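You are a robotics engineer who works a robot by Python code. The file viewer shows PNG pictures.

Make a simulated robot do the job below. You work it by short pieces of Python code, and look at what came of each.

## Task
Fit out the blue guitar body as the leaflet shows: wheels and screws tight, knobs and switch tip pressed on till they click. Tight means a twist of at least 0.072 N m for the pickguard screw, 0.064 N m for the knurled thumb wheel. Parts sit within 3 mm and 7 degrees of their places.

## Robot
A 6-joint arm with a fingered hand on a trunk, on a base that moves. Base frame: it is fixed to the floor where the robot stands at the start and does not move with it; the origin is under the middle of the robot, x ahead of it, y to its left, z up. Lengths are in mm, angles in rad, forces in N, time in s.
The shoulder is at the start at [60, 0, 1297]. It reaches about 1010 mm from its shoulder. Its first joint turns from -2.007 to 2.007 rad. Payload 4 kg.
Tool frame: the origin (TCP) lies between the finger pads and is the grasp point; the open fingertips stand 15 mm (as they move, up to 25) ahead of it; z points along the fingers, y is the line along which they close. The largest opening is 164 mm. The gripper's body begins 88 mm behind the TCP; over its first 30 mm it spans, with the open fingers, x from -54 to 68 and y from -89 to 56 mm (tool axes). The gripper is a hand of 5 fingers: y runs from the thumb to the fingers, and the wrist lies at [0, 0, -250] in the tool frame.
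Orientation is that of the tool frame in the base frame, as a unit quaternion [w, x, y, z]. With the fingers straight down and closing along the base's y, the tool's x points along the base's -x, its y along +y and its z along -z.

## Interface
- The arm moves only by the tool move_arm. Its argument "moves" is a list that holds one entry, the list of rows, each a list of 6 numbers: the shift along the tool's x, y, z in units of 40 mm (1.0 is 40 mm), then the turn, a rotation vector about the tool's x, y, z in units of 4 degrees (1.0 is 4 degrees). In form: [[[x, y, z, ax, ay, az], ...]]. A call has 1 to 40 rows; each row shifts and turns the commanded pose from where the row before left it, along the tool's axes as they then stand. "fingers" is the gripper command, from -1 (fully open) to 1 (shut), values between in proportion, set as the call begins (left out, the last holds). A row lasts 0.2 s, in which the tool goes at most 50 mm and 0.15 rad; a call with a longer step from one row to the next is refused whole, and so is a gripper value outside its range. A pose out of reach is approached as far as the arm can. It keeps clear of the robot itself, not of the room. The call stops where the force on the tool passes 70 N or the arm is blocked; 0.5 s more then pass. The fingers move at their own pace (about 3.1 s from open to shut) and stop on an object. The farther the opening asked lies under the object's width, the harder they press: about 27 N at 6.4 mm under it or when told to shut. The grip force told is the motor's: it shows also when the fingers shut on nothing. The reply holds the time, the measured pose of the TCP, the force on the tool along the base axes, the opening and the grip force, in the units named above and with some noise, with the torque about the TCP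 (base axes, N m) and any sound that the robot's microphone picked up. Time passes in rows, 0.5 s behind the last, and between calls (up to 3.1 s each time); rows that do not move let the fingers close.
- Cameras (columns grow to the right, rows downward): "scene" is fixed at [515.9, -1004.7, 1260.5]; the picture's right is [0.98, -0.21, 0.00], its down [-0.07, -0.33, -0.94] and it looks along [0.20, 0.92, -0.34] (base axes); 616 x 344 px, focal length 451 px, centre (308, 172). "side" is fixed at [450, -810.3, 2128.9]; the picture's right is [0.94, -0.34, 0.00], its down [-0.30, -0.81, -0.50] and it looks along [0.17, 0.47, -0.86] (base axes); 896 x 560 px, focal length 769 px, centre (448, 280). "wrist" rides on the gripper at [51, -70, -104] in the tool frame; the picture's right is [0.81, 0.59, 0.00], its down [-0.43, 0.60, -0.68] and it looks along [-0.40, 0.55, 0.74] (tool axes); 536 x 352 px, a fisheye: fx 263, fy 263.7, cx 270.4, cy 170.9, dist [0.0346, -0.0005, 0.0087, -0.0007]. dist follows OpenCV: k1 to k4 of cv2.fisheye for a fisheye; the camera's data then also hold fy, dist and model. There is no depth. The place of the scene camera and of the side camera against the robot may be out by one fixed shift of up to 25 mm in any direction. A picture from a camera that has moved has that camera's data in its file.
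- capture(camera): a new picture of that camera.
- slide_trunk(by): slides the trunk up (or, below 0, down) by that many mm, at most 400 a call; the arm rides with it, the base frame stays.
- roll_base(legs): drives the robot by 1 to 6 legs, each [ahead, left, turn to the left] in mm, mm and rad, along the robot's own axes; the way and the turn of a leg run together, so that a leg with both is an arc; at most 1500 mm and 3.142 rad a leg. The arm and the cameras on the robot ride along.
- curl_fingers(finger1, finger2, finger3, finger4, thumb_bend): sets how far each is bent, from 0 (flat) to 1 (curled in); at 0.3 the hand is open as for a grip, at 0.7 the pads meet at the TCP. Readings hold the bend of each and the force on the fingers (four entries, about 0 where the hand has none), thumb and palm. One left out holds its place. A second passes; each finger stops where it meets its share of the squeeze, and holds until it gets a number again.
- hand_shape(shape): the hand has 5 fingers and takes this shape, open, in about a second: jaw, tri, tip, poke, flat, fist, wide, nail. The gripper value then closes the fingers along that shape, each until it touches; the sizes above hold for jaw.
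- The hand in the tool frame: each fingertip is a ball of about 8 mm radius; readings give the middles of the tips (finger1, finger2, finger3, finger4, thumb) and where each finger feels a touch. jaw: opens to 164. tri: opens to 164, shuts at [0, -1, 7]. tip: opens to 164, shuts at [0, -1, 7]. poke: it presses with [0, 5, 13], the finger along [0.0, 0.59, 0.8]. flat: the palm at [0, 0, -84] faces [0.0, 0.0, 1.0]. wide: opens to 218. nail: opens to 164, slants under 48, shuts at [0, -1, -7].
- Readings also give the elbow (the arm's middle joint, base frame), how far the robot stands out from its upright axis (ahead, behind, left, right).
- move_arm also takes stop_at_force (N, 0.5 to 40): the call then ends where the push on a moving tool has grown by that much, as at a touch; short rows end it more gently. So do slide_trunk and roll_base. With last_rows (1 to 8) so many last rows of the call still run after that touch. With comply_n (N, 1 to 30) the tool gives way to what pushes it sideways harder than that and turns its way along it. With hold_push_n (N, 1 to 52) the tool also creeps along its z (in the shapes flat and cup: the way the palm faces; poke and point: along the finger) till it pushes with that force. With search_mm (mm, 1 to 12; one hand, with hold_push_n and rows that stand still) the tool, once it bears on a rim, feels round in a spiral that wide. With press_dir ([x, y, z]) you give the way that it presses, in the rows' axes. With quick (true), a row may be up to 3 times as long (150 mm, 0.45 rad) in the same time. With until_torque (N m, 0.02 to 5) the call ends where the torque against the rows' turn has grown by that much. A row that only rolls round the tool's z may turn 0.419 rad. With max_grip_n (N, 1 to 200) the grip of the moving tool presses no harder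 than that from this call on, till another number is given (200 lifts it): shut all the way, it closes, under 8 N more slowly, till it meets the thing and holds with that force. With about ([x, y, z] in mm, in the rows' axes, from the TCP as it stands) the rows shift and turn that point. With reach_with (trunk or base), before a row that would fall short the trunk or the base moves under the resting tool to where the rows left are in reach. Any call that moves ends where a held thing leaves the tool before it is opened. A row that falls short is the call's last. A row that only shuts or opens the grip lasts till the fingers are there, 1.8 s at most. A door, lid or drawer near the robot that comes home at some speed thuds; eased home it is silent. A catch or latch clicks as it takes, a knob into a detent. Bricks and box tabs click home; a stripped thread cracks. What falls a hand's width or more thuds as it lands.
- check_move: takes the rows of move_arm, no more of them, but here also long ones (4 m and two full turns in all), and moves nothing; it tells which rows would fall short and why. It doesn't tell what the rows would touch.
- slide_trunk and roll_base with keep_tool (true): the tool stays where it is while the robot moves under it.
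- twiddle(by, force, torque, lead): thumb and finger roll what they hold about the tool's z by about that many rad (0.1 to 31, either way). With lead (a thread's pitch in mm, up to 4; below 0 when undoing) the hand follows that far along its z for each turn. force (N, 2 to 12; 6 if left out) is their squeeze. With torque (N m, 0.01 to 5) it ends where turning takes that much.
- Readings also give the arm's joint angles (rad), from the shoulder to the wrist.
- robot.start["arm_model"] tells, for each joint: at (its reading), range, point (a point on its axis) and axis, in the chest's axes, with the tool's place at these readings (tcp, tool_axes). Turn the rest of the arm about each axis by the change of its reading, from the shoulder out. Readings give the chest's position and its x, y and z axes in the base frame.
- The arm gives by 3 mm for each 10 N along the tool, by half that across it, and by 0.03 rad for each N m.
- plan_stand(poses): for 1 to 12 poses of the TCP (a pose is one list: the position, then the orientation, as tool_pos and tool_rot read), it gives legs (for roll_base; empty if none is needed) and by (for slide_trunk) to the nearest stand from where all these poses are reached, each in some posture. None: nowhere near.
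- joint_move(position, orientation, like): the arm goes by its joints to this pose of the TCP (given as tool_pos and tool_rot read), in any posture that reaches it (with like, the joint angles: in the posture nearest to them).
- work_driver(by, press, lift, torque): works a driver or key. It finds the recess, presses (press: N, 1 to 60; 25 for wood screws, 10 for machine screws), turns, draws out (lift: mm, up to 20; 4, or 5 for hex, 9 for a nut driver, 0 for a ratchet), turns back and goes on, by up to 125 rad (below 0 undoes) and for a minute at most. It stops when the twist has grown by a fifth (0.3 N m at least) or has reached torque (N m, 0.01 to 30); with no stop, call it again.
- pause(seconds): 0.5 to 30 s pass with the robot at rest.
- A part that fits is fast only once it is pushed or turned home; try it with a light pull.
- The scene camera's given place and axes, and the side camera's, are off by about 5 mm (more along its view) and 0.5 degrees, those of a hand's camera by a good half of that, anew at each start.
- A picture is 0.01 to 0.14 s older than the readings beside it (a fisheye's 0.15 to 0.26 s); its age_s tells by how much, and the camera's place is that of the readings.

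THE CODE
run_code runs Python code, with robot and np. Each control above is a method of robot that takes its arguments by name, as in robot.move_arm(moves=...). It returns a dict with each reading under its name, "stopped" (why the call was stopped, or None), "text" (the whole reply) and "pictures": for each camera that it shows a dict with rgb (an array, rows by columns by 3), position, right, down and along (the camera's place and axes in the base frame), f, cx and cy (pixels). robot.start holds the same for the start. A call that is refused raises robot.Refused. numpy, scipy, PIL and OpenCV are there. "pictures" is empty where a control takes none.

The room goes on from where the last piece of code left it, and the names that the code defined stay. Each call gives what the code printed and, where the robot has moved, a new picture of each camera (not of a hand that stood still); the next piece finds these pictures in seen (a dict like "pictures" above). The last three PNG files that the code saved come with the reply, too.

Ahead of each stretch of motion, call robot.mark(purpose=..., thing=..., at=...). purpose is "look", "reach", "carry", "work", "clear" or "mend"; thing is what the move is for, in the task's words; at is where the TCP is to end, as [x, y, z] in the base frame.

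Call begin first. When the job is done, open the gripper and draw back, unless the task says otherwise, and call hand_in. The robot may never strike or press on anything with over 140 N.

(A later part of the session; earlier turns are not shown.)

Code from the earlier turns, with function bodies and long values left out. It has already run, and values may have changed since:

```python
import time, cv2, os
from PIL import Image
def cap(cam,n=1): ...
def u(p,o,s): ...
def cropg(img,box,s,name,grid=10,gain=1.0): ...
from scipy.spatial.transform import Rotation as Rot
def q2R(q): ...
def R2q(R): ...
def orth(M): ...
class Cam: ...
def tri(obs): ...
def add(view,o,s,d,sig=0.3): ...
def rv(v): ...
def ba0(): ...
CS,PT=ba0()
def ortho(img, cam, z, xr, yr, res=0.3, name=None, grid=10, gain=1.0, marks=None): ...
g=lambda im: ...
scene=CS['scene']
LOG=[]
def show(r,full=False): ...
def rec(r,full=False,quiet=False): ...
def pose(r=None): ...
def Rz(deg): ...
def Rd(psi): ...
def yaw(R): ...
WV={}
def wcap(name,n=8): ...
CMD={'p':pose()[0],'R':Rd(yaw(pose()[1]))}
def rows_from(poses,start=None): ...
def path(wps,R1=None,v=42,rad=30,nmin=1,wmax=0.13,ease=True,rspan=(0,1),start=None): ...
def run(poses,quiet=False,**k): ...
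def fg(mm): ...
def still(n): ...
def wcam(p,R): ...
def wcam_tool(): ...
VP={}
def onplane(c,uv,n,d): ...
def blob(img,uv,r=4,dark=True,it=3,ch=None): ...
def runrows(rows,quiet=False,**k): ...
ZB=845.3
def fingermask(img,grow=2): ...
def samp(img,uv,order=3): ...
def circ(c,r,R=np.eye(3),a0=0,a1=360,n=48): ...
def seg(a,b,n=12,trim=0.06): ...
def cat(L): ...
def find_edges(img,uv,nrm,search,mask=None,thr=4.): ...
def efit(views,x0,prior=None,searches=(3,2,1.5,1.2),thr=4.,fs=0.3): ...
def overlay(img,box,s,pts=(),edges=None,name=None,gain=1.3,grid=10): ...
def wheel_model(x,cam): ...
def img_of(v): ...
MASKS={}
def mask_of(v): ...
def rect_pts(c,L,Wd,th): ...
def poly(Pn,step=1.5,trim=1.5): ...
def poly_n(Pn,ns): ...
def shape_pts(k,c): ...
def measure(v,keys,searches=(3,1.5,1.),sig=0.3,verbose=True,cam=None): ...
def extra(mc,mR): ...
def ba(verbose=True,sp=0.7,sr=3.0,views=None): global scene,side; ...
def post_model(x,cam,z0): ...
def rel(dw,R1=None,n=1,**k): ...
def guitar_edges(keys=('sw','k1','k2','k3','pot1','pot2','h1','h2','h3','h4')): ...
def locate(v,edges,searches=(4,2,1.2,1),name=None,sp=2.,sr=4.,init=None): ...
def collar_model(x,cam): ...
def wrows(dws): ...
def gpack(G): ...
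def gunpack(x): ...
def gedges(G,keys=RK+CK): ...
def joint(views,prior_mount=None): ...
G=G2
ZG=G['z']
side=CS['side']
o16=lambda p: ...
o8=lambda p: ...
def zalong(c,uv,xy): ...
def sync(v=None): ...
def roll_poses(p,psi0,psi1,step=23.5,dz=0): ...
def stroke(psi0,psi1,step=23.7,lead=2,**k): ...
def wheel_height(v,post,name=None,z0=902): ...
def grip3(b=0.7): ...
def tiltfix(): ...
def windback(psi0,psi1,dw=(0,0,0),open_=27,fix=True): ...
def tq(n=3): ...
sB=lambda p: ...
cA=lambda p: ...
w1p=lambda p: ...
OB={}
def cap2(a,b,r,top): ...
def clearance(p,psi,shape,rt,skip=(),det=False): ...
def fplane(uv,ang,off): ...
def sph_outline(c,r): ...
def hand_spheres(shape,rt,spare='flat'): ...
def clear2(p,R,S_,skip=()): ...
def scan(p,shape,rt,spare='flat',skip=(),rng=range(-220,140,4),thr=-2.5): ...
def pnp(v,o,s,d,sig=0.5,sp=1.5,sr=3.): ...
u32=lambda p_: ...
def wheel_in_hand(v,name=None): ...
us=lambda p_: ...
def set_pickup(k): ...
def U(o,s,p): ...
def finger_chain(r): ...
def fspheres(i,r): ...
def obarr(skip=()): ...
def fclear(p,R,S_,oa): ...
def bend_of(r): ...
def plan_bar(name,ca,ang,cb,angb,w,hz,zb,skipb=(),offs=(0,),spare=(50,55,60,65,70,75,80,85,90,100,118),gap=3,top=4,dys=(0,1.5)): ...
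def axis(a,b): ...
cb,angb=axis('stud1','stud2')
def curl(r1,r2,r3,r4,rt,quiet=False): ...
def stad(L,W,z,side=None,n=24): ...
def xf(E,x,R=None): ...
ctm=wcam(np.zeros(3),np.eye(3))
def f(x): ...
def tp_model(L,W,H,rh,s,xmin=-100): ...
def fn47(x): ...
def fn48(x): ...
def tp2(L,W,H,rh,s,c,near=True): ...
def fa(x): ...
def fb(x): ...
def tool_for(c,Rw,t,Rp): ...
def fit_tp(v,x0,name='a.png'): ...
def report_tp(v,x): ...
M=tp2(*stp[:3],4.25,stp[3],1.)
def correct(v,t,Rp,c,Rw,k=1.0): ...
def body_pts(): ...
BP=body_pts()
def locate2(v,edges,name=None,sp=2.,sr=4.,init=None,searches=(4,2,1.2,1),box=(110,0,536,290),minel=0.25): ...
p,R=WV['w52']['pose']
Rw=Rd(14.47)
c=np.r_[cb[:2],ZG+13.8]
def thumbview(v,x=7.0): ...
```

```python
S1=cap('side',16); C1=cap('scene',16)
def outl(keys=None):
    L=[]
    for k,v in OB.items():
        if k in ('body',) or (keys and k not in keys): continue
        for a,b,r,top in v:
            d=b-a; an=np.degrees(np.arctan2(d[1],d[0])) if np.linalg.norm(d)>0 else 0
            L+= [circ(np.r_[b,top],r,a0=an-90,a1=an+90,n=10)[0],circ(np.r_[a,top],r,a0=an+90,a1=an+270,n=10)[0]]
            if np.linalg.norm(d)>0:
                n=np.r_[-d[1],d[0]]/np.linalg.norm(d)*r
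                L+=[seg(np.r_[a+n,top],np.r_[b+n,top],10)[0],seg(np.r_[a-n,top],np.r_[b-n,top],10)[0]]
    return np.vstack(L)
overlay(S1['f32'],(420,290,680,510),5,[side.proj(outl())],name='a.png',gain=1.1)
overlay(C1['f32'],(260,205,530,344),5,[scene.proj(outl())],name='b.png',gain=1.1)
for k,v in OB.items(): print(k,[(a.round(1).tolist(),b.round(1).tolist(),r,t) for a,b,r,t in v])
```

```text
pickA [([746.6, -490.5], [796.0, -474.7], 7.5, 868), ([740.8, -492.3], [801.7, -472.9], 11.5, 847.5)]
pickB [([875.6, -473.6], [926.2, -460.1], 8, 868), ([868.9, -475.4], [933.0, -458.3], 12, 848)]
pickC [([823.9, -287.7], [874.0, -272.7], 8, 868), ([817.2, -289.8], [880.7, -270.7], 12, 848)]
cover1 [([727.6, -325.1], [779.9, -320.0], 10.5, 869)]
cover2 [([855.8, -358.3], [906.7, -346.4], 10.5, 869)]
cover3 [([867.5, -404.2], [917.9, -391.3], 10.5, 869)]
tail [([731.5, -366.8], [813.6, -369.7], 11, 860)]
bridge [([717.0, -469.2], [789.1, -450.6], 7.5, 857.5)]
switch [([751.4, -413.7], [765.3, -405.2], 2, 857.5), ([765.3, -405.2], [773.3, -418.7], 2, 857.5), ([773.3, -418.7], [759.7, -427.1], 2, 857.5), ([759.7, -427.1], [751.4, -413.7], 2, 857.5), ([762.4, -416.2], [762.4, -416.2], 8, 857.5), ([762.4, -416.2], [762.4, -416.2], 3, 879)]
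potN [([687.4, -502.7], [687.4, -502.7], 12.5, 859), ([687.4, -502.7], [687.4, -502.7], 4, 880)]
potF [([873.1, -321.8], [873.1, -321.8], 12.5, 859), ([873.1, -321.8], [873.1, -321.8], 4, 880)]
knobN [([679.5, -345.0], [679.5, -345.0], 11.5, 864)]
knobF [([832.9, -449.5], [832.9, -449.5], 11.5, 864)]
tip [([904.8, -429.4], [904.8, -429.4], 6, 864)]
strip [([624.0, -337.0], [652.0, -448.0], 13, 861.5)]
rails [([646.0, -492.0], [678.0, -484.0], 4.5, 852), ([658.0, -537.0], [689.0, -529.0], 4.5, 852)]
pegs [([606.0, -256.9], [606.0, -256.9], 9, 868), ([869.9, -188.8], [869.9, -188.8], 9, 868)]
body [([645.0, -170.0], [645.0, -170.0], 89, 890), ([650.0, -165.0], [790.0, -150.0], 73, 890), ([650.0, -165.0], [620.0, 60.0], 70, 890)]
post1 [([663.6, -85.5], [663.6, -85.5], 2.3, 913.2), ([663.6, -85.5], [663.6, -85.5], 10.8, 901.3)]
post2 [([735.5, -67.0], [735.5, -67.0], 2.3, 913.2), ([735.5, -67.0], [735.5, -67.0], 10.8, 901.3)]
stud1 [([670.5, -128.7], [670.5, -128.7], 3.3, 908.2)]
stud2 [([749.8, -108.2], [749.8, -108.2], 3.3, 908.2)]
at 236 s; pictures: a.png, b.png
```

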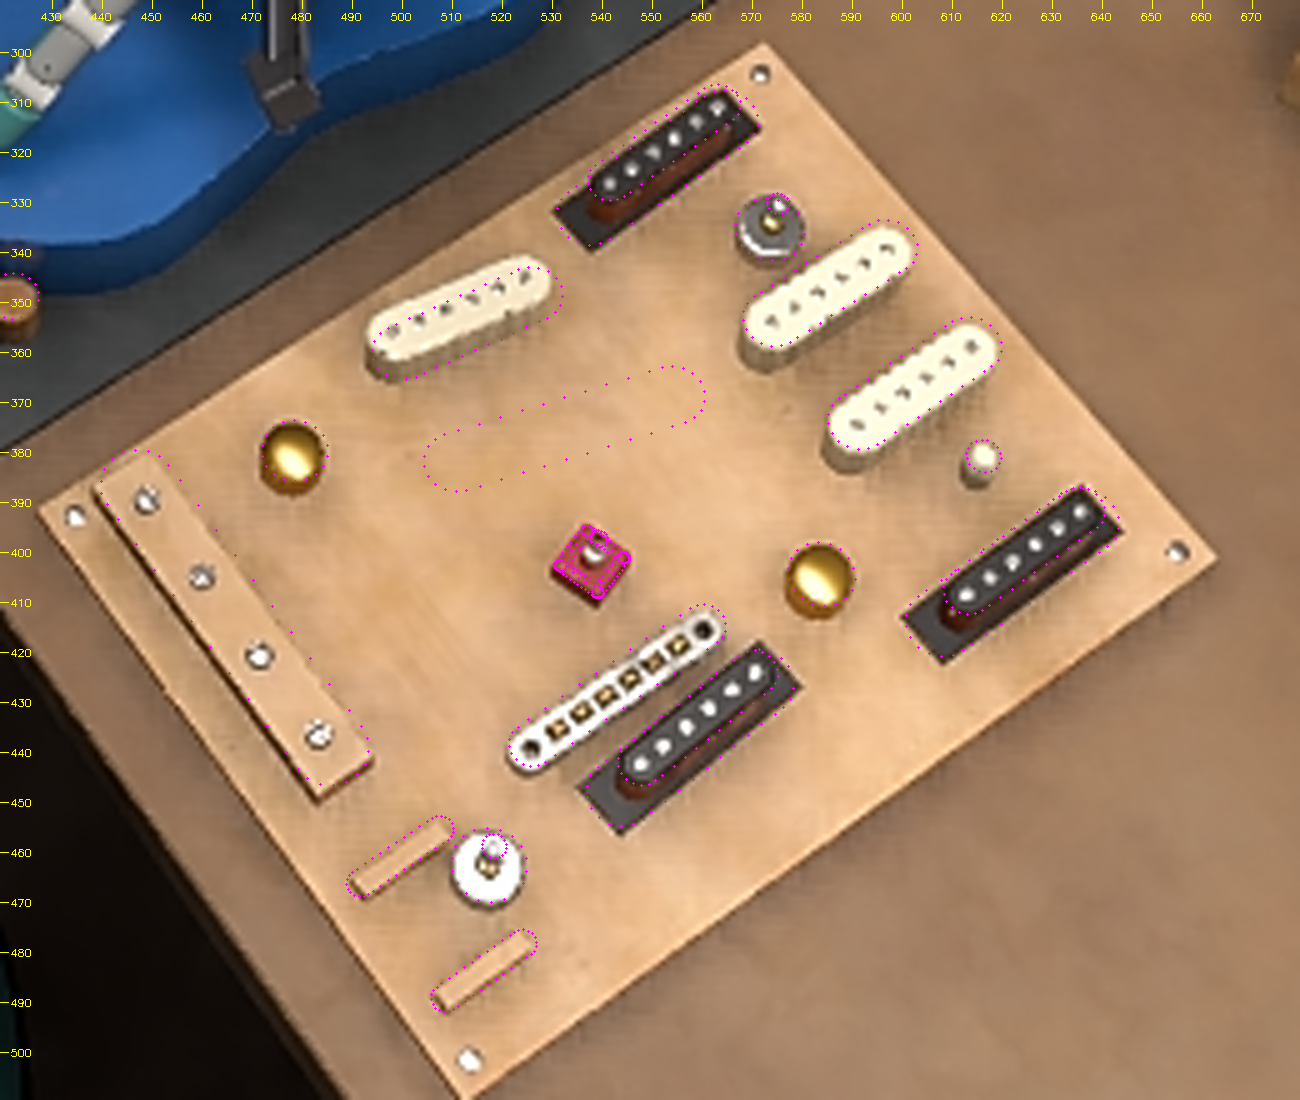

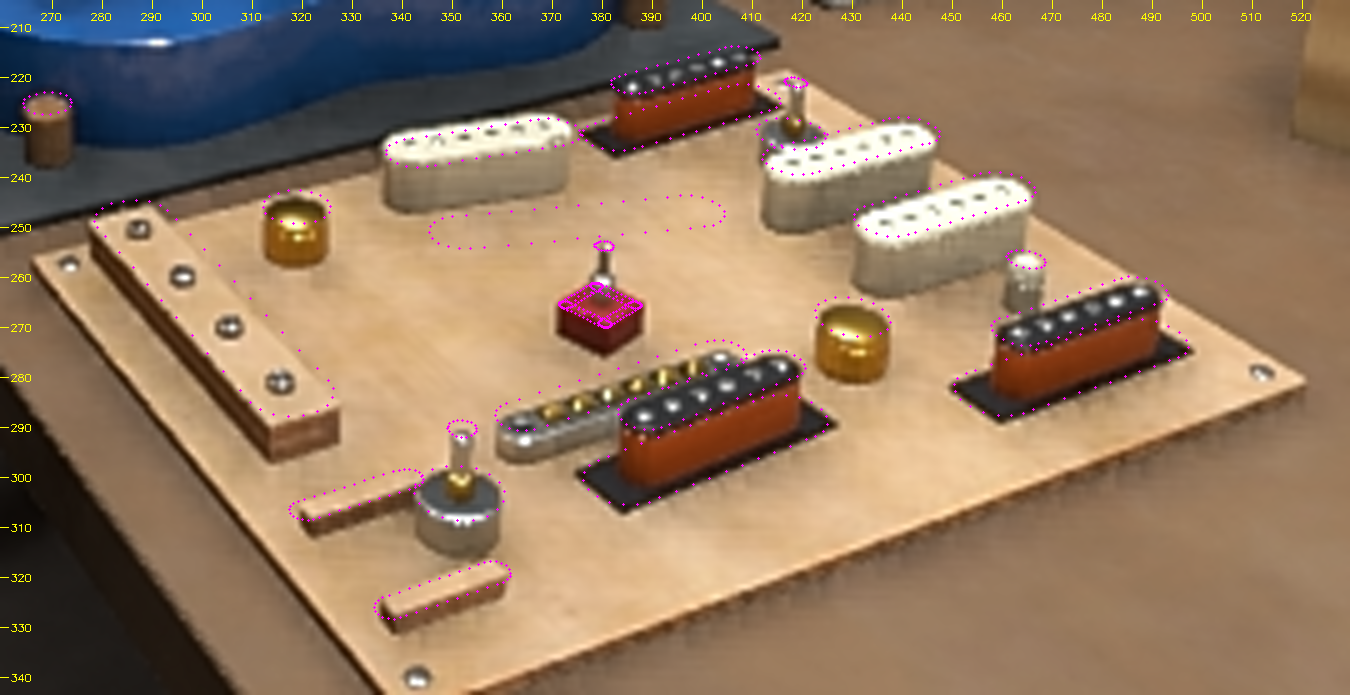

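```python
OB.pop('tail'); OB['tailp']=[cap2(PT['stud1'],PT['stud2'],10,904)]
def poles(view,cam,o,s,a,b,z,r=3):
    return cam.onz(U(o,s,a),z),cam.onz(U(o,s,b),z)
a,b=poles(S1,side,(420,290),5,(394,331),(524,278),868.2); print('cover1',a,b); OB['cover1']=[cap2(a,b,10.5,869)]
cbr=(PT['br1']+PT['br2'])/2; abr=np.degrees(np.arctan2(*(PT['br2']-PT['br1'])[1::-1])); print(cbr,abr)
OB0=dict(OB); sh=(Rz(abr)@[0,-23,0])[:2]
OB['pickA']=[(a+sh,b+sh,r,t) for a,b,r,t in OB0['pickA']]
oa=obarr(('bridge',)); out=[]
for off in range(-18,20,2):
    for dps in range(-8,9,2):
        R=Rd(abr+dps); p=np.r_[cbr[:2],ZB+7.5+7]+Rz(abr)@[off,1.6,0]
        cl=[fclear(p,R,fspheres(i,20.5),oa) for i in (4,1,2)]
        sp=[min(fclear(p,R,fspheres(i,r_),oa) for r_ in (118,112,106,101)) for i in (0,3)]
        out.append((min(cl+sp)[0],off,dps,min(cl),sp))
for o in sorted(out,key=lambda o:-o[0])[:12]: print(o)
```

```text
cover1 [ 728.17 -316.05  868.2 ] [ 779.5  -312.81  868.2 ]
[ 753.09 -459.91  854.67] 14.418557762931295
(2.4, -18, -2, (2.7, 'switch'), [(10.9, 'rails'), (2.4, 'knobF')])
(2.2, -18, -4, (2.2, 'switch'), [(7.9, 'rails'), (5.7, 'knobF')])
(1.9, -18, -6, (1.9, 'switch'), [(5.2, 'rails'), (9.1, 'knobF')])
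(1.7, -18, -8, (1.7, 'switch'), [(2.8, 'rails'), (12.1, 'pickB')])
(1.3, -16, -2, (1.3, 'switch'), [(10.7, 'rails'), (2.1, 'knobF')])
(0.9, -16, -4, (0.9, 'switch'), [(7.6, 'rails'), (5.3, 'knobF')])
(0.7, -16, -8, (0.7, 'switch'), [(2.2, 'rails'), (10.2, 'pickB')])
(0.7, -16, -6, (0.7, 'switch'), [(4.8, 'rails'), (7.9, 'pickB')])
(0.1, -14, -2, (0.1, 'switch'), [(10.6, 'rails'), (1.9, 'knobF')])
(-0.0, -14, -8, (-0.0, 'switch'), [(1.9, 'rails'), (8.3, 'pickB')])
(-0.1, -14, -4, (-0.1, 'switch'), [(7.5, 'rails'), (4.2, 'pickB')])
(-0.2, -14, -6, (-0.2, 'switch'), [(4.5, 'rails'), (5.9, 'pickB')])
at 236 s; pictures: none, as the robot has not moved
```

```python
for o in out:
    if o[1] in (8,12,16) and o[2]>=-2: print(o)
cropg(WV['w45']['f32'],(120,0,260,80),8,'a.png',gain=1.4)
for v in ('w28','w7','w2','w44'): print(v,WV[v]['pose'][0],yaw(WV[v]['pose'][1]))
cropg(WV['w28']['f32'],(40,60,300,300),4,'b.png',gain=1.4)
```

```text
(-8.6, 8, -2, (-0.3, 'switch'), [(-5.7, 'potN'), (-8.6, 'pickB')])
(-6.0, 8, 0, (-1.0, 'switch'), [(-6.0, 'potN'), (-5.2, 'pickB')])
(-5.7, 8, 2, (-1.6, 'switch'), [(-5.7, 'potN'), (-2.4, 'pickB')])
(-4.8, 8, 4, (-2.2, 'switch'), [(-4.8, 'potN'), (1.2, 'pickB')])
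(-3.4, 8, 6, (-2.8, 'switch'), [(-3.4, 'potN'), (5.1, 'pickB')])
(-4.1, 8, 8, (-4.1, 'switch'), [(-1.4, 'potN'), (5.5, 'knobF')])
(-8.9, 12, -2, (0.8, 'switch'), [(-8.5, 'potN'), (-8.9, 'pickB')])
(-8.7, 12, 0, (0.1, 'switch'), [(-8.7, 'potN'), (-5.3, 'pickB')])
(-8.2, 12, 2, (-0.6, 'switch'), [(-8.2, 'potN'), (-2.5, 'pickB')])
(-7.1, 12, 4, (-1.2, 'switch'), [(-7.1, 'potN'), (1.2, 'pickB')])
(-5.0, 12, 6, (-1.8, 'switch'), [(-5.0, 'potN'), (5.0, 'pickB')])
(-2.7, 12, 8, (-2.3, 'switch'), [(-2.7, 'potN'), (9.0, 'pickB')])
(-12.4, 16, -2, (0.9, 'pickA'), [(-12.4, 'potN'), (-9.0, 'pickB')])
(-10.8, 16, 0, (0.9, 'pickA'), [(-10.8, 'potN'), (-5.3, 'pickB')])
(-8.2, 16, 2, (0.5, 'switch'), [(-8.2, 'potN'), (-2.5, 'pickB')])
(-8.2, 16, 4, (-0.1, 'switch'), [(-8.2, 'potN'), (1.1, 'pickB')])
(-5.9, 16, 6, (-0.8, 'switch'), [(-5.9, 'potN'), (5.0, 'pickB')])
(-3.1, 16, 8, (-1.3, 'switch'), [(-3.1, 'potN'), (9.0, 'pickB')])
w28 [ 818.1 -407.4  861.8] -92.75462431982501
w7 [ 707.1 -436.4  897.2] -41.94357422818318
w2 [ 703.6 -434.8  925.3] -14.70458075379427
w44 [ 771.1 -367.8  909.6] -2.4060907278875634
at 236 s; pictures: a.png, b.png
```

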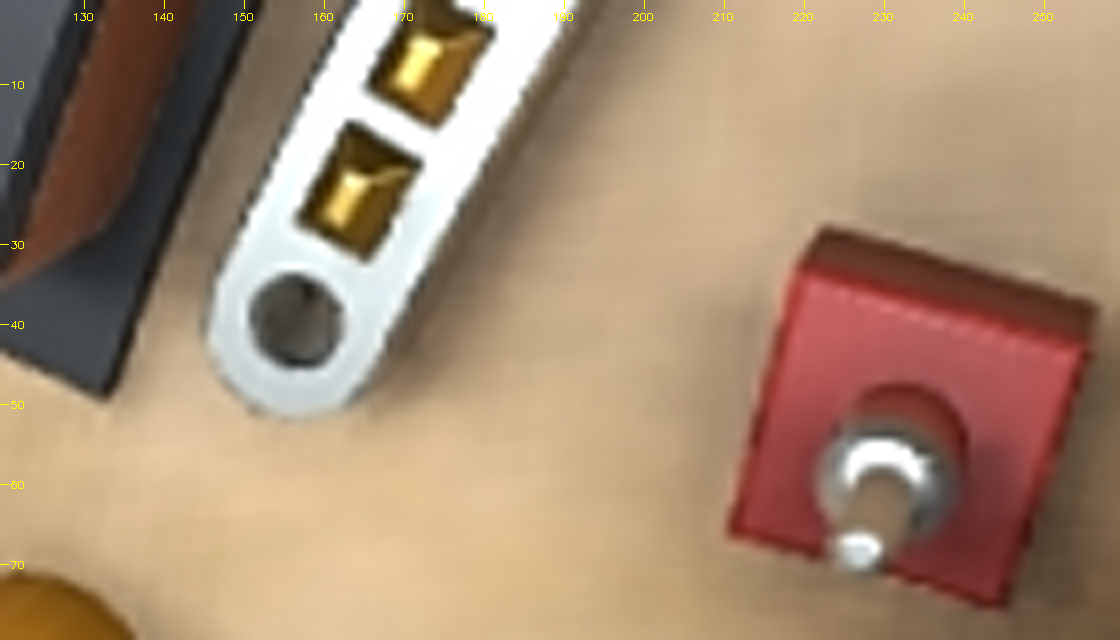

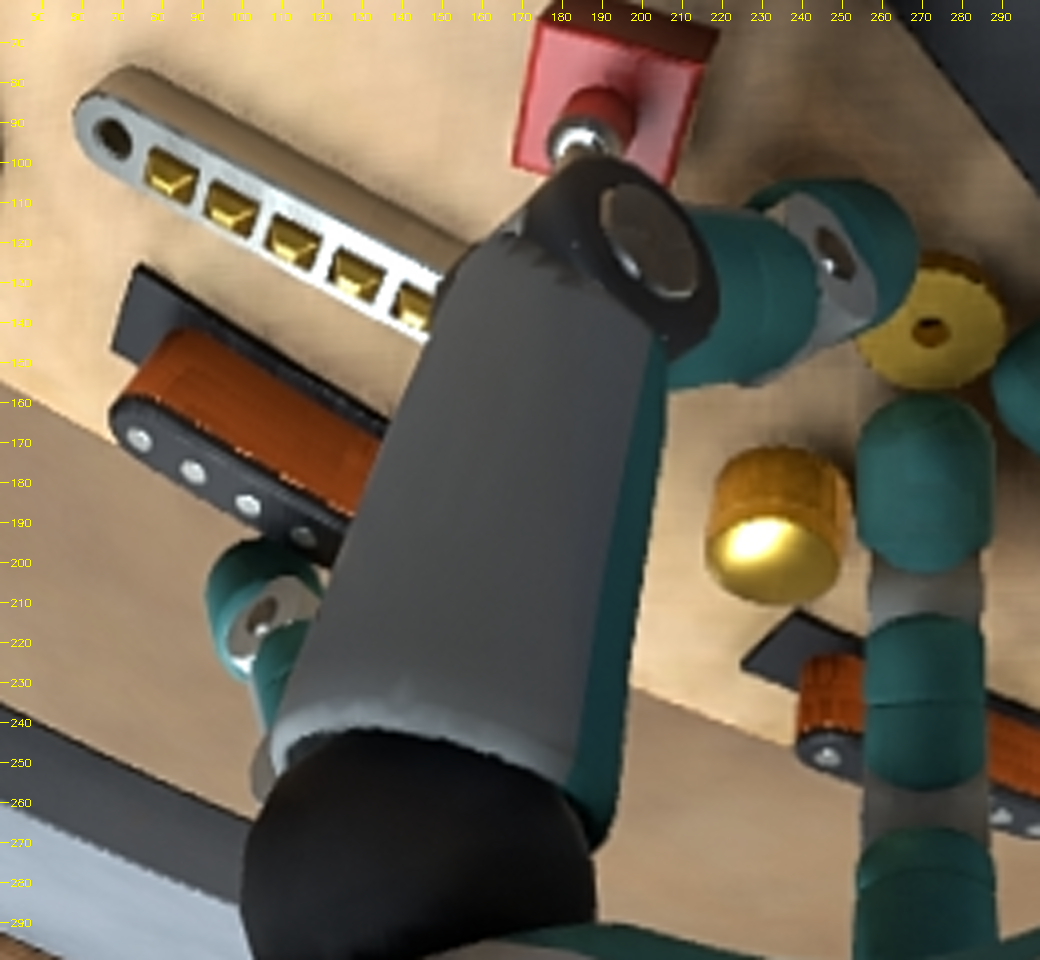

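```python
OB['pickA']=OB0['pickA']
Bf=lambda x,y,h:np.r_[cbr[:2],ZB+h+7]+Rz(abr)@[x,y,0]
sync(); CMD['R']=pose()[1]
p0=CMD['p'].copy()
r=run(path([p0+[0,2,24]],v=14,ease=False),max_grip_n=200,quiet=True)
tg=Bf(10,3,32)
robot.mark(purpose='reach',thing='bridge',at=list(Bf(-17,1.6,7.5)))
ps=path([CMD['p']+[0,0,20],[tg[0]-5,tg[1]+25,950],tg],Rd(abr-3),v=40,rad=40,rspan=(0,.6))
r=run(ps+[ps[-1]],fingers=fg(6))
wcap('w53'); cropg(WV['w53']['f32'],(110,0,430,240),4,'a.png',grid=10,gain=1.4)
```

```text
{'t': 240.2, 'tool_pos': [762.6, -453.3, 881.9], 'tool_rot': [-0.001, -0.1, 0.995, 0.002], 'wrist_force': [0.3, -0.1, -0.1], 'wrist_torque': [-0.01, -0.01, -0.01], 'finger_gap': 6.7, 'finger_force': 0.0, 'stopped': None}
   >> ["joints allow a turn about the tool's z of: [5.236, -0.698]"]
   err [ 0.58  1.22 -2.4 ] [0.22 0.14 0.06] tips [[111.4, -35.6, -8.6], [7.4, 9.8, 7.7], [-6.7, 9.0, 6.7], [-112.5, -36.6, -11.0], [-0.2, -11.3, 6.4]] ff [0.0, 0.1, 0.0, 0.0, 0.0, 0.0]
at 240 s; pictures: scene, wrist, side, a.png
```

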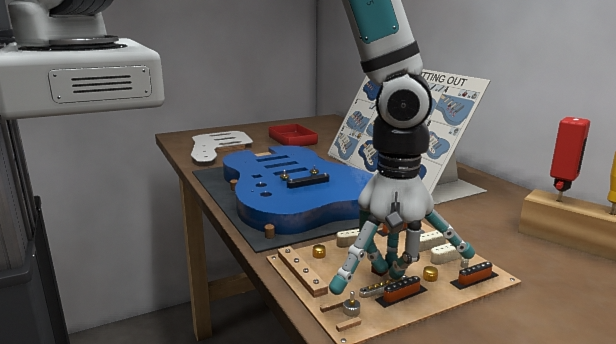

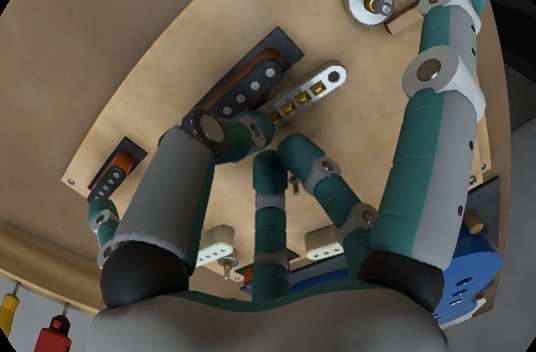

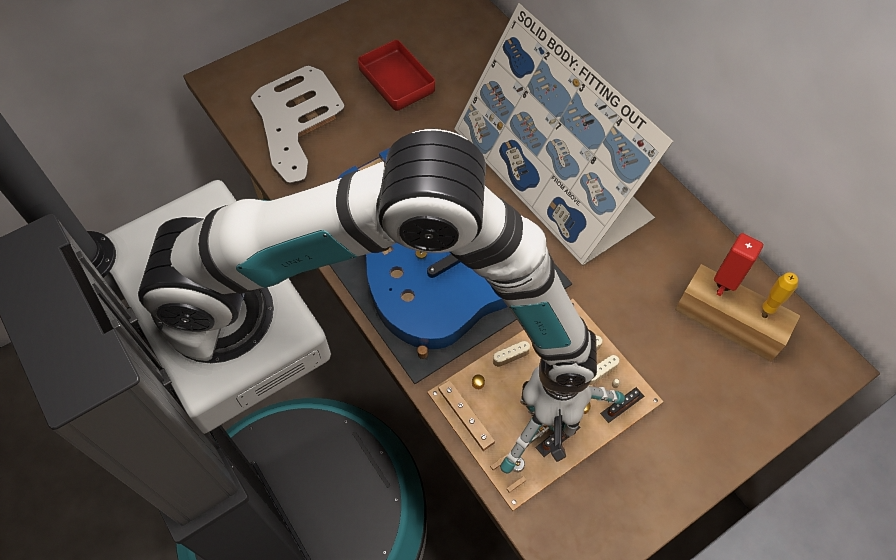

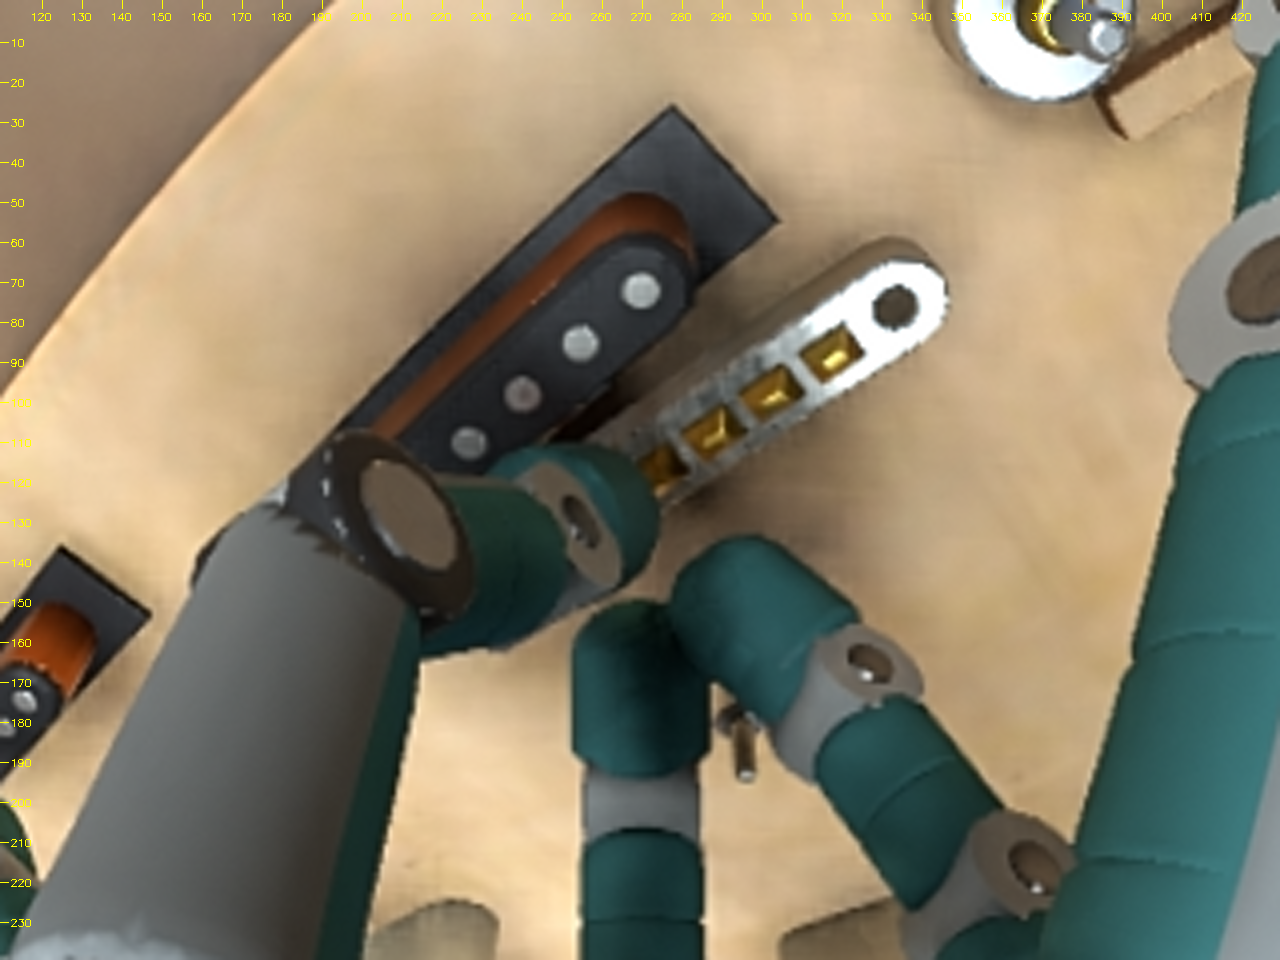

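```python
print([k for k in PT]); c=wcam(*WV['w53']['pose'])
for k,px in (('br1',(895,306)),('pA1',(641,291))):
    print(k,PT[k],c.onz(U((110,0),4,px),PT[k][2]))
print(c.onz(U((110,0),4,(1104,36)),879),c.onz(U((110,0),4,(745,772)),878))
pl=[c.onz(U((110,0),4,px),867.15) for px in ((641,291),(580,343),(523,394),(469,442))]; print(np.linalg.norm(np.diff(pl,axis=0),axis=1))
def brm(L,W,H,rh,s=37.1,c=.6):
    h=L/2-W/2
    return cat([seg([h,W/2-c*.3,c*.3],[-h,W/2-c*.3,c*.3],30,0),seg([-h,-W/2+c*.3,H-c*.3],[h,-W/2+c*.3,H-c*.3],30,0),circ([s,0,0],rh,n=20),circ([-s,0,0],rh,n=20),circ([h,0,c*.3],W/2-c*.3,a0=10,a1=90,n=10),circ([h,0,H-c*.3],W/2-c*.3,a0=-90,a1=-20,n=10)])
p,R=WV['w53']['pose']; t0=R.T@(cbr-p); w0_=Rot.from_matrix(R.T@Rd(abr)).as_rotvec()*100
m=fingermask(WV['w53']['f32']); mm=np.zeros(m.shape,np.uint8); cv2.fillPoly(mm,[np.array([(100,60),(262,95),(280,112),(280,150),(260,170),(100,240)])],1); m|=mm>0
fn=lambda x:(ctm,)+xf(brm(*x[6:10]),x)
x0=np.r_[t0,w0_,87,13,9.5,3.1]
x,sd,D,rms=efit([(WV['w53']['f32'],m,fn)],x0,prior=lambda x:(x-x0)[[0,2,3,4,5]]/np.array([1,.1,.3,.3,1]),searches=(3,2,1.2,1),thr=5); print(x0,'\n',x,sd,rms); sbr=x[6:]
overlay(WV['w53']['f32'],(250,40,370,140),9,[ctm.proj(fn(x)[1])],D[0],name='a.png',gain=1.1)
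```

```text
['b1', 'b3', 'b4', 'br1', 'br2', 'c11', 'c12', 'c21', 'c22', 'c31', 'c32', 'g_p1', 'g_p2', 'g_sw', 'h1', 'h2', 'h3', 'h4', 'pA1', 'pA2', 'pB1', 'pB2', 'pC1', 'pC2', 'pegc', 'pegf', 'pegn', 'post1', 'post2', 'pot1', 'pot2', 'red', 's1', 's2', 's3', 's4', 'stud1', 'stud2', 'tp1', 'tp2', 'whA', 'whB', 'yel', 'b2', 'sw_0', 'sw_1', 'sw_2', 'sw_3', 'k1_0', 'k1_1', 'k1_2', 'k1_3', 'k2_0', 'k2_1', 'k2_2', 'k2_3', 'k3_0', 'k3_1', 'k3_2', 'k3_3', 'potN', 'potF', 'tip', 'knobN', 'knobF', 'swl']
br1 [ 717.04 -469.18  854.65] [ 717.14 -468.79  854.65]
pA1 [ 746.55 -490.52  867.15] [ 746.25 -489.07  867.15]
[ 687.73 -502.17  879.  ] [ 762.37 -415.12  878.  ]
[10.35 10.4  10.41]
[10.6  -4.7  27.23  0.42 -0.15 -5.13 87.   13.    9.5   3.1 ] 
 [10.46 -3.83 27.23  0.43 -0.15 -5.49 89.06 13.24 10.74  3.37] [0.06 0.11 0.1  0.3  0.29 0.26 0.21 0.17 0.38 0.04] 0.21074544433222972
at 240 s; pictures: a.png
```

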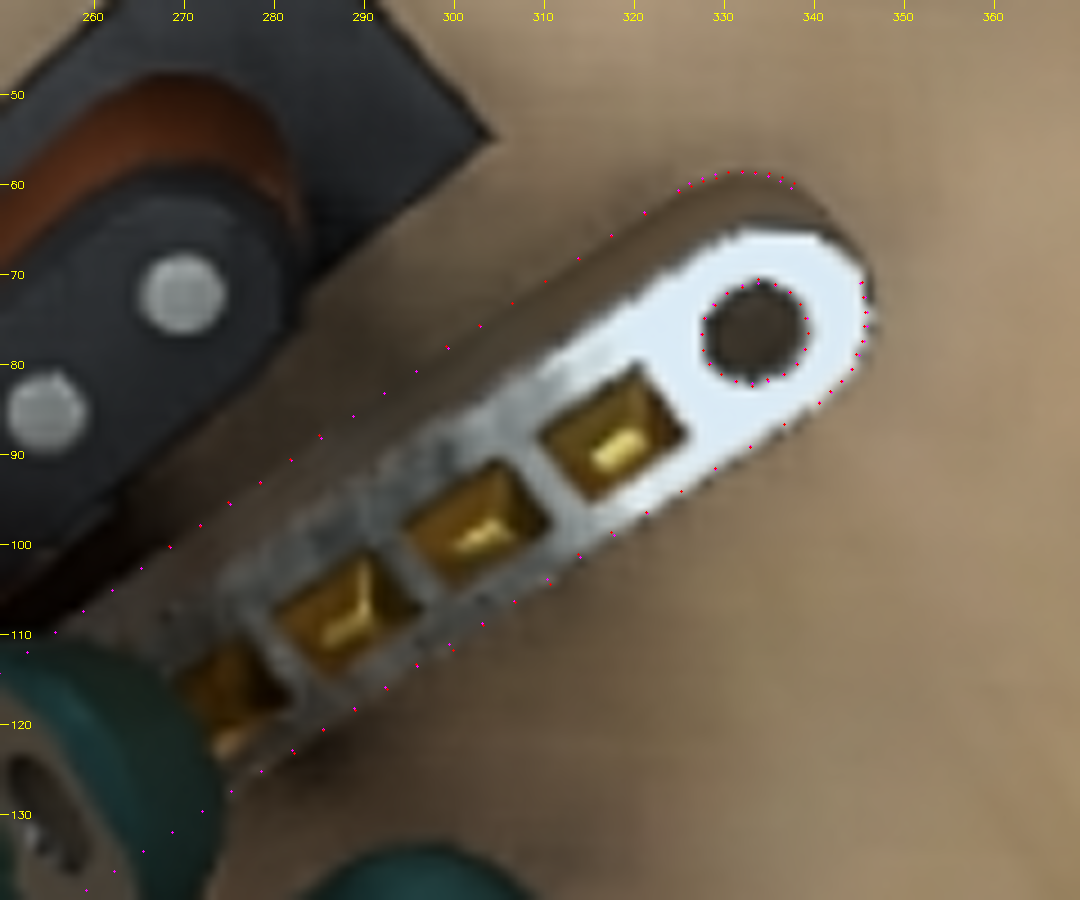

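```python
r=run(path([Bf(10,2.5,21.3)],v=5),stop_at_force=3)
if not r['stopped']:
    dz=ZB+21+7-r['tool_pos'][2]; print(dz)
    ps=path([Bf(10,-23,21.3+np.clip(dz,-1,2))],v=4.5); r=run(ps,stop_at_force=3)
```

```text
{'t': 241.4, 'tool_pos': [762.5, -454.3, 872.8], 'tool_rot': [-0.001, -0.101, 0.995, 0.002], 'wrist_force': [0.4, -0.2, -0.3], 'wrist_torque': [-0.01, -0.02, -0.01], 'finger_gap': 6.7, 'finger_force': 0.0, 'stopped': None}
   >> ["joints allow a turn about the tool's z of: [5.236, -0.698]"]
   err [ 0.35  0.7  -0.8 ] [0.22 0.14 0.17] tips [[111.4, -35.6, -8.6], [7.4, 9.8, 7.7], [-6.7, 9.0, 6.7], [-112.5, -36.6, -11.0], [-0.2, -11.3, 6.4]] ff [0.0, 0.0, 0.1, 0.0, 0.0, 0.0]
0.5
{'t': 243.3, 'tool_pos': [767.5, -479.0, 873.6], 'tool_rot': [-0.001, -0.101, 0.995, 0.002], 'wrist_force': [0.8, 0.4, 1.2], 'wrist_torque': [-0.01, 0.0, -0.03], 'finger_gap': 6.7, 'finger_force': 0.1, 'stopped': None}
   >> ['touch: [-, -, -, -, [-1.5, -22.2, 6.2]]', "joints allow a turn about the tool's z of: [5.236, -0.698]"]
   err [-1.   0.7 -0.5] [0.22 0.14 0.17] tips [[111.4, -35.6, -8.6], [7.4, 9.8, 7.7], [-6.7, 9.0, 6.7], [-112.5, -36.6, -11.0], [-0.5, -11.1, 5.4]] ff [0.0, 0.0, 0.0, 0.0, 0.3, 0.1]
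at 243 s; pictures: scene, wrist, side
```

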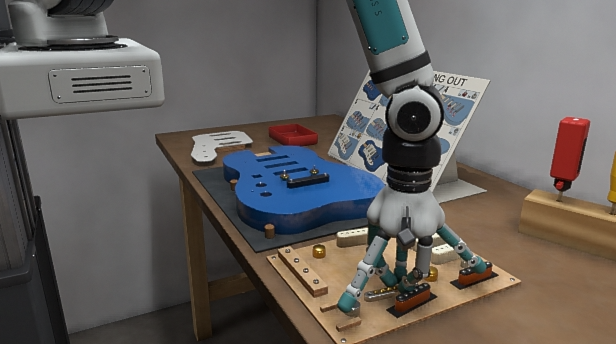

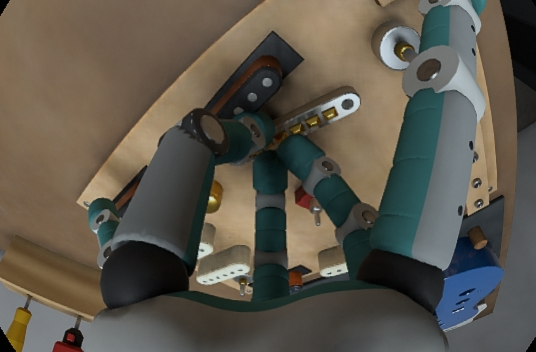

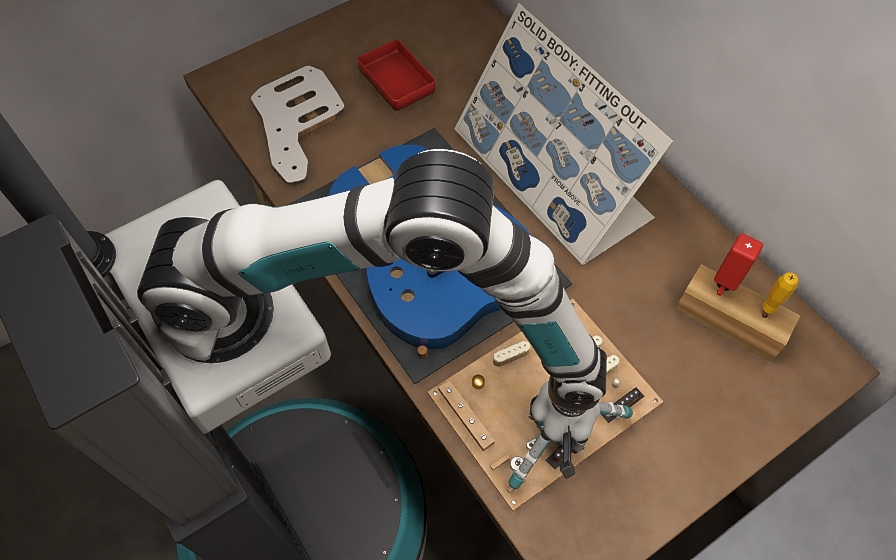

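```python
ps=path([Bf(-16.5,1.6,21.5)],v=9); r=run(ps+[ps[-1]],fingers=fg(25))
wcap('w54'); c=wcam(*WV['w54']['pose'])
Rb=Rd(abr); E=brm(*sbr)[0]@Rb.T+cbr
overlay(WV['w54']['f32'],(110,0,430,240),4,[c.proj(E),c.proj(outl(['switch','knobF','potN']))],name='a.png',gain=1.4)
```

```text
{'t': 245.0, 'tool_pos': [736.2, -460.2, 872.9], 'tool_rot': [-0.001, -0.101, 0.995, 0.002], 'wrist_force': [0.1, -0.5, -0.3], 'wrist_torque': [-0.02, -0.02, -0.02], 'finger_gap': 25.6, 'finger_force': 0.0, 'stopped': None}
   >> ["joints allow a turn about the tool's z of: [5.236, -0.698]"]
   err [-0.51  2.27 -0.9 ] [0.22 0.14 0.17] tips [[111.4, -35.6, -8.6], [13.0, 17.2, 6.7], [-11.6, 17.0, 6.7], [-112.5, -36.6, -11.0], [0.0, -20.4, 5.9]] ff [0.1, 0.0, 0.1, 0.0, 0.0, 0.0]
at 245 s; pictures: scene, wrist, side, a.png
```

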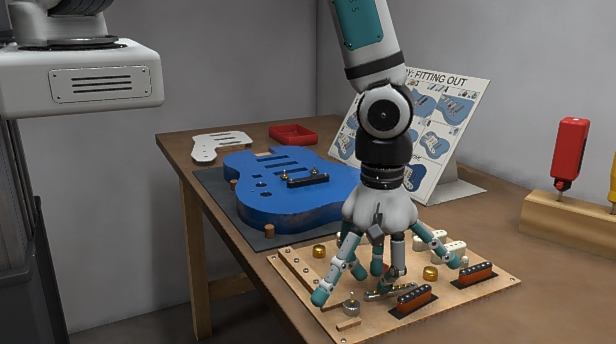

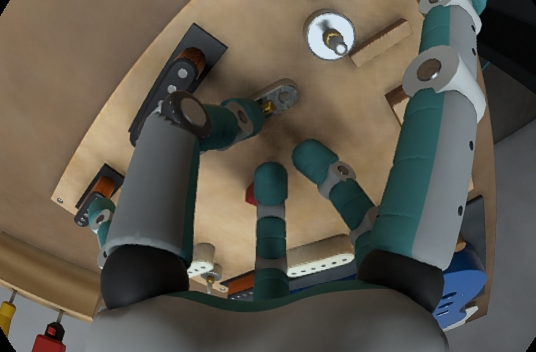

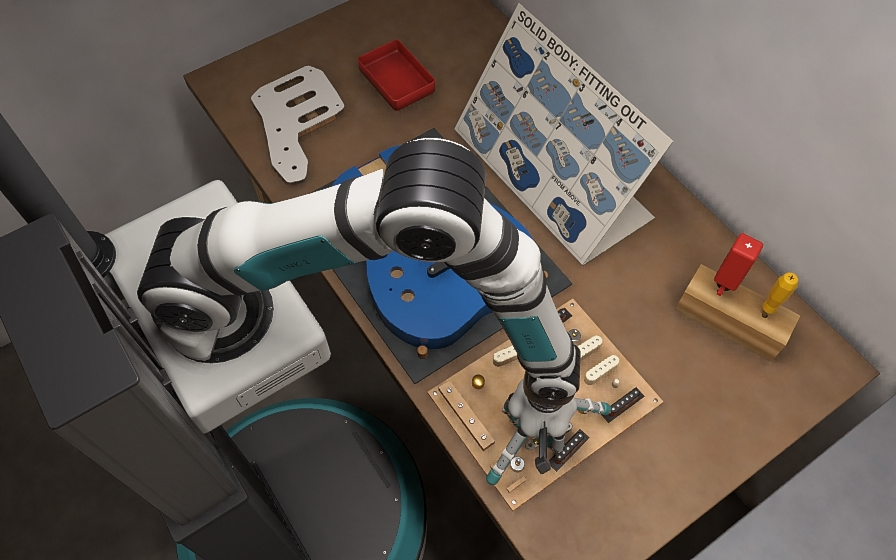

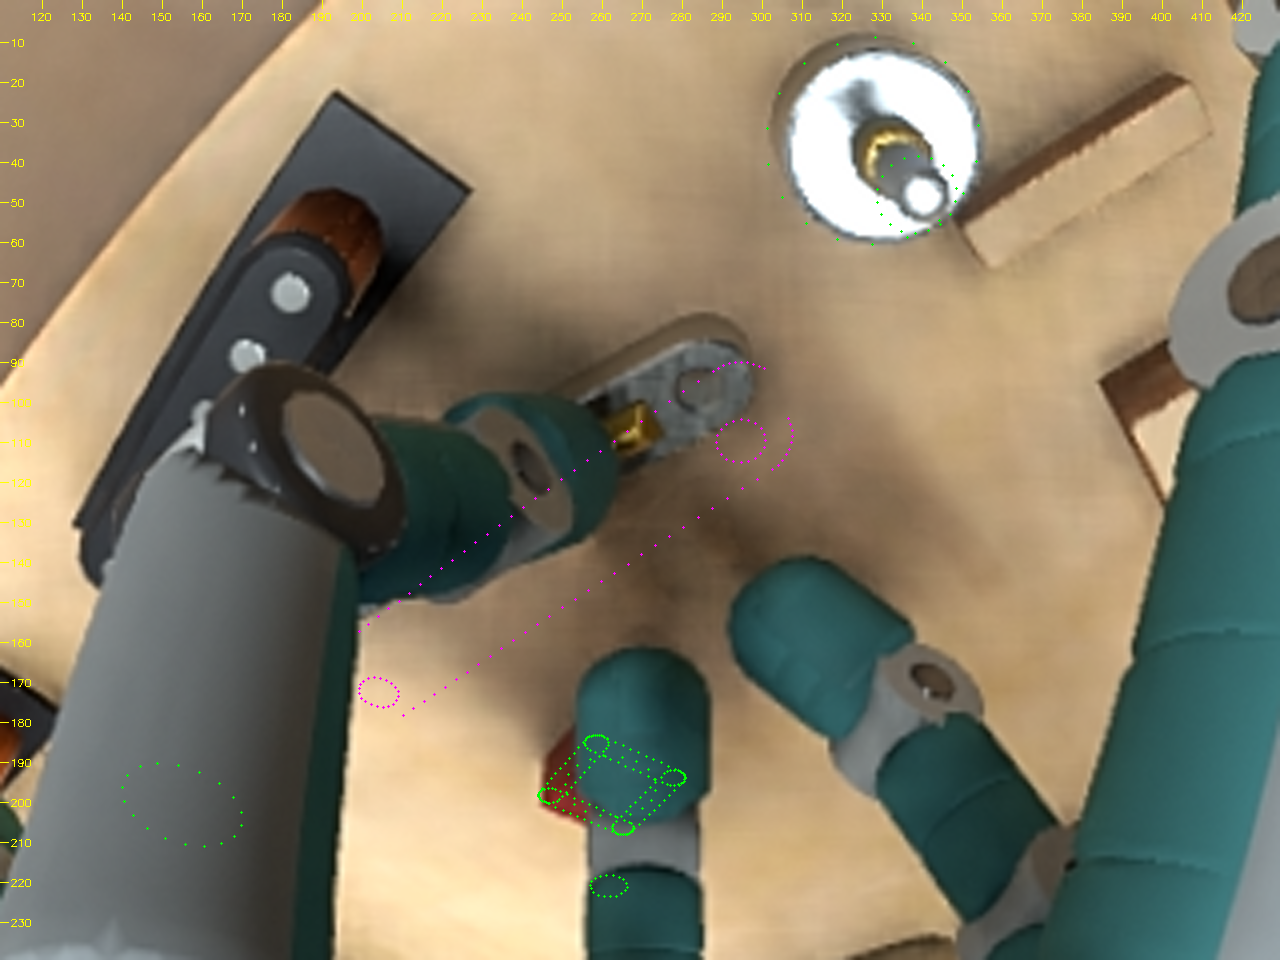

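```python
C1=cap('scene',16); S1=cap('side',16)
overlay(C1['f32'],(330,250,460,335),10,[scene.proj(E)],name='b.png',gain=1.3)
overlay(S1['f32'],(500,400,610,490),11,[side.proj(E)],name='c.png',gain=1.2)
c=wcam(*WV['w54']['pose']); o=(110,0)
print('br1',c.onz(U(o,4,(701,391)),854.9),'saddle',c.onz(U(o,4,(632,428)),856))
print('A',c.onz(U(o,4,(291,292)),867.15),c.onz(U(o,4,(247,355)),867.15),[c.onz(U(o,4,p_),847.3) for p_ in ((336,92),(473,190),(74,524))])
cropg(WV['w54']['f32'],(230,60,320,130),12,'a.png',gain=1.6)
```

```text
br1 [ 719.14 -478.64  854.9 ] saddle [ 729.55 -477.89  856.  ]
A [ 754.66 -517.53  867.15] [ 764.25 -513.47  867.15] [array([ 743.95, -533.81,  847.3 ]), array([ 735.  , -514.21,  847.3 ]), array([ 820.96, -499.65,  847.3 ])]
at 245 s; pictures: b.png, c.png, a.png
```

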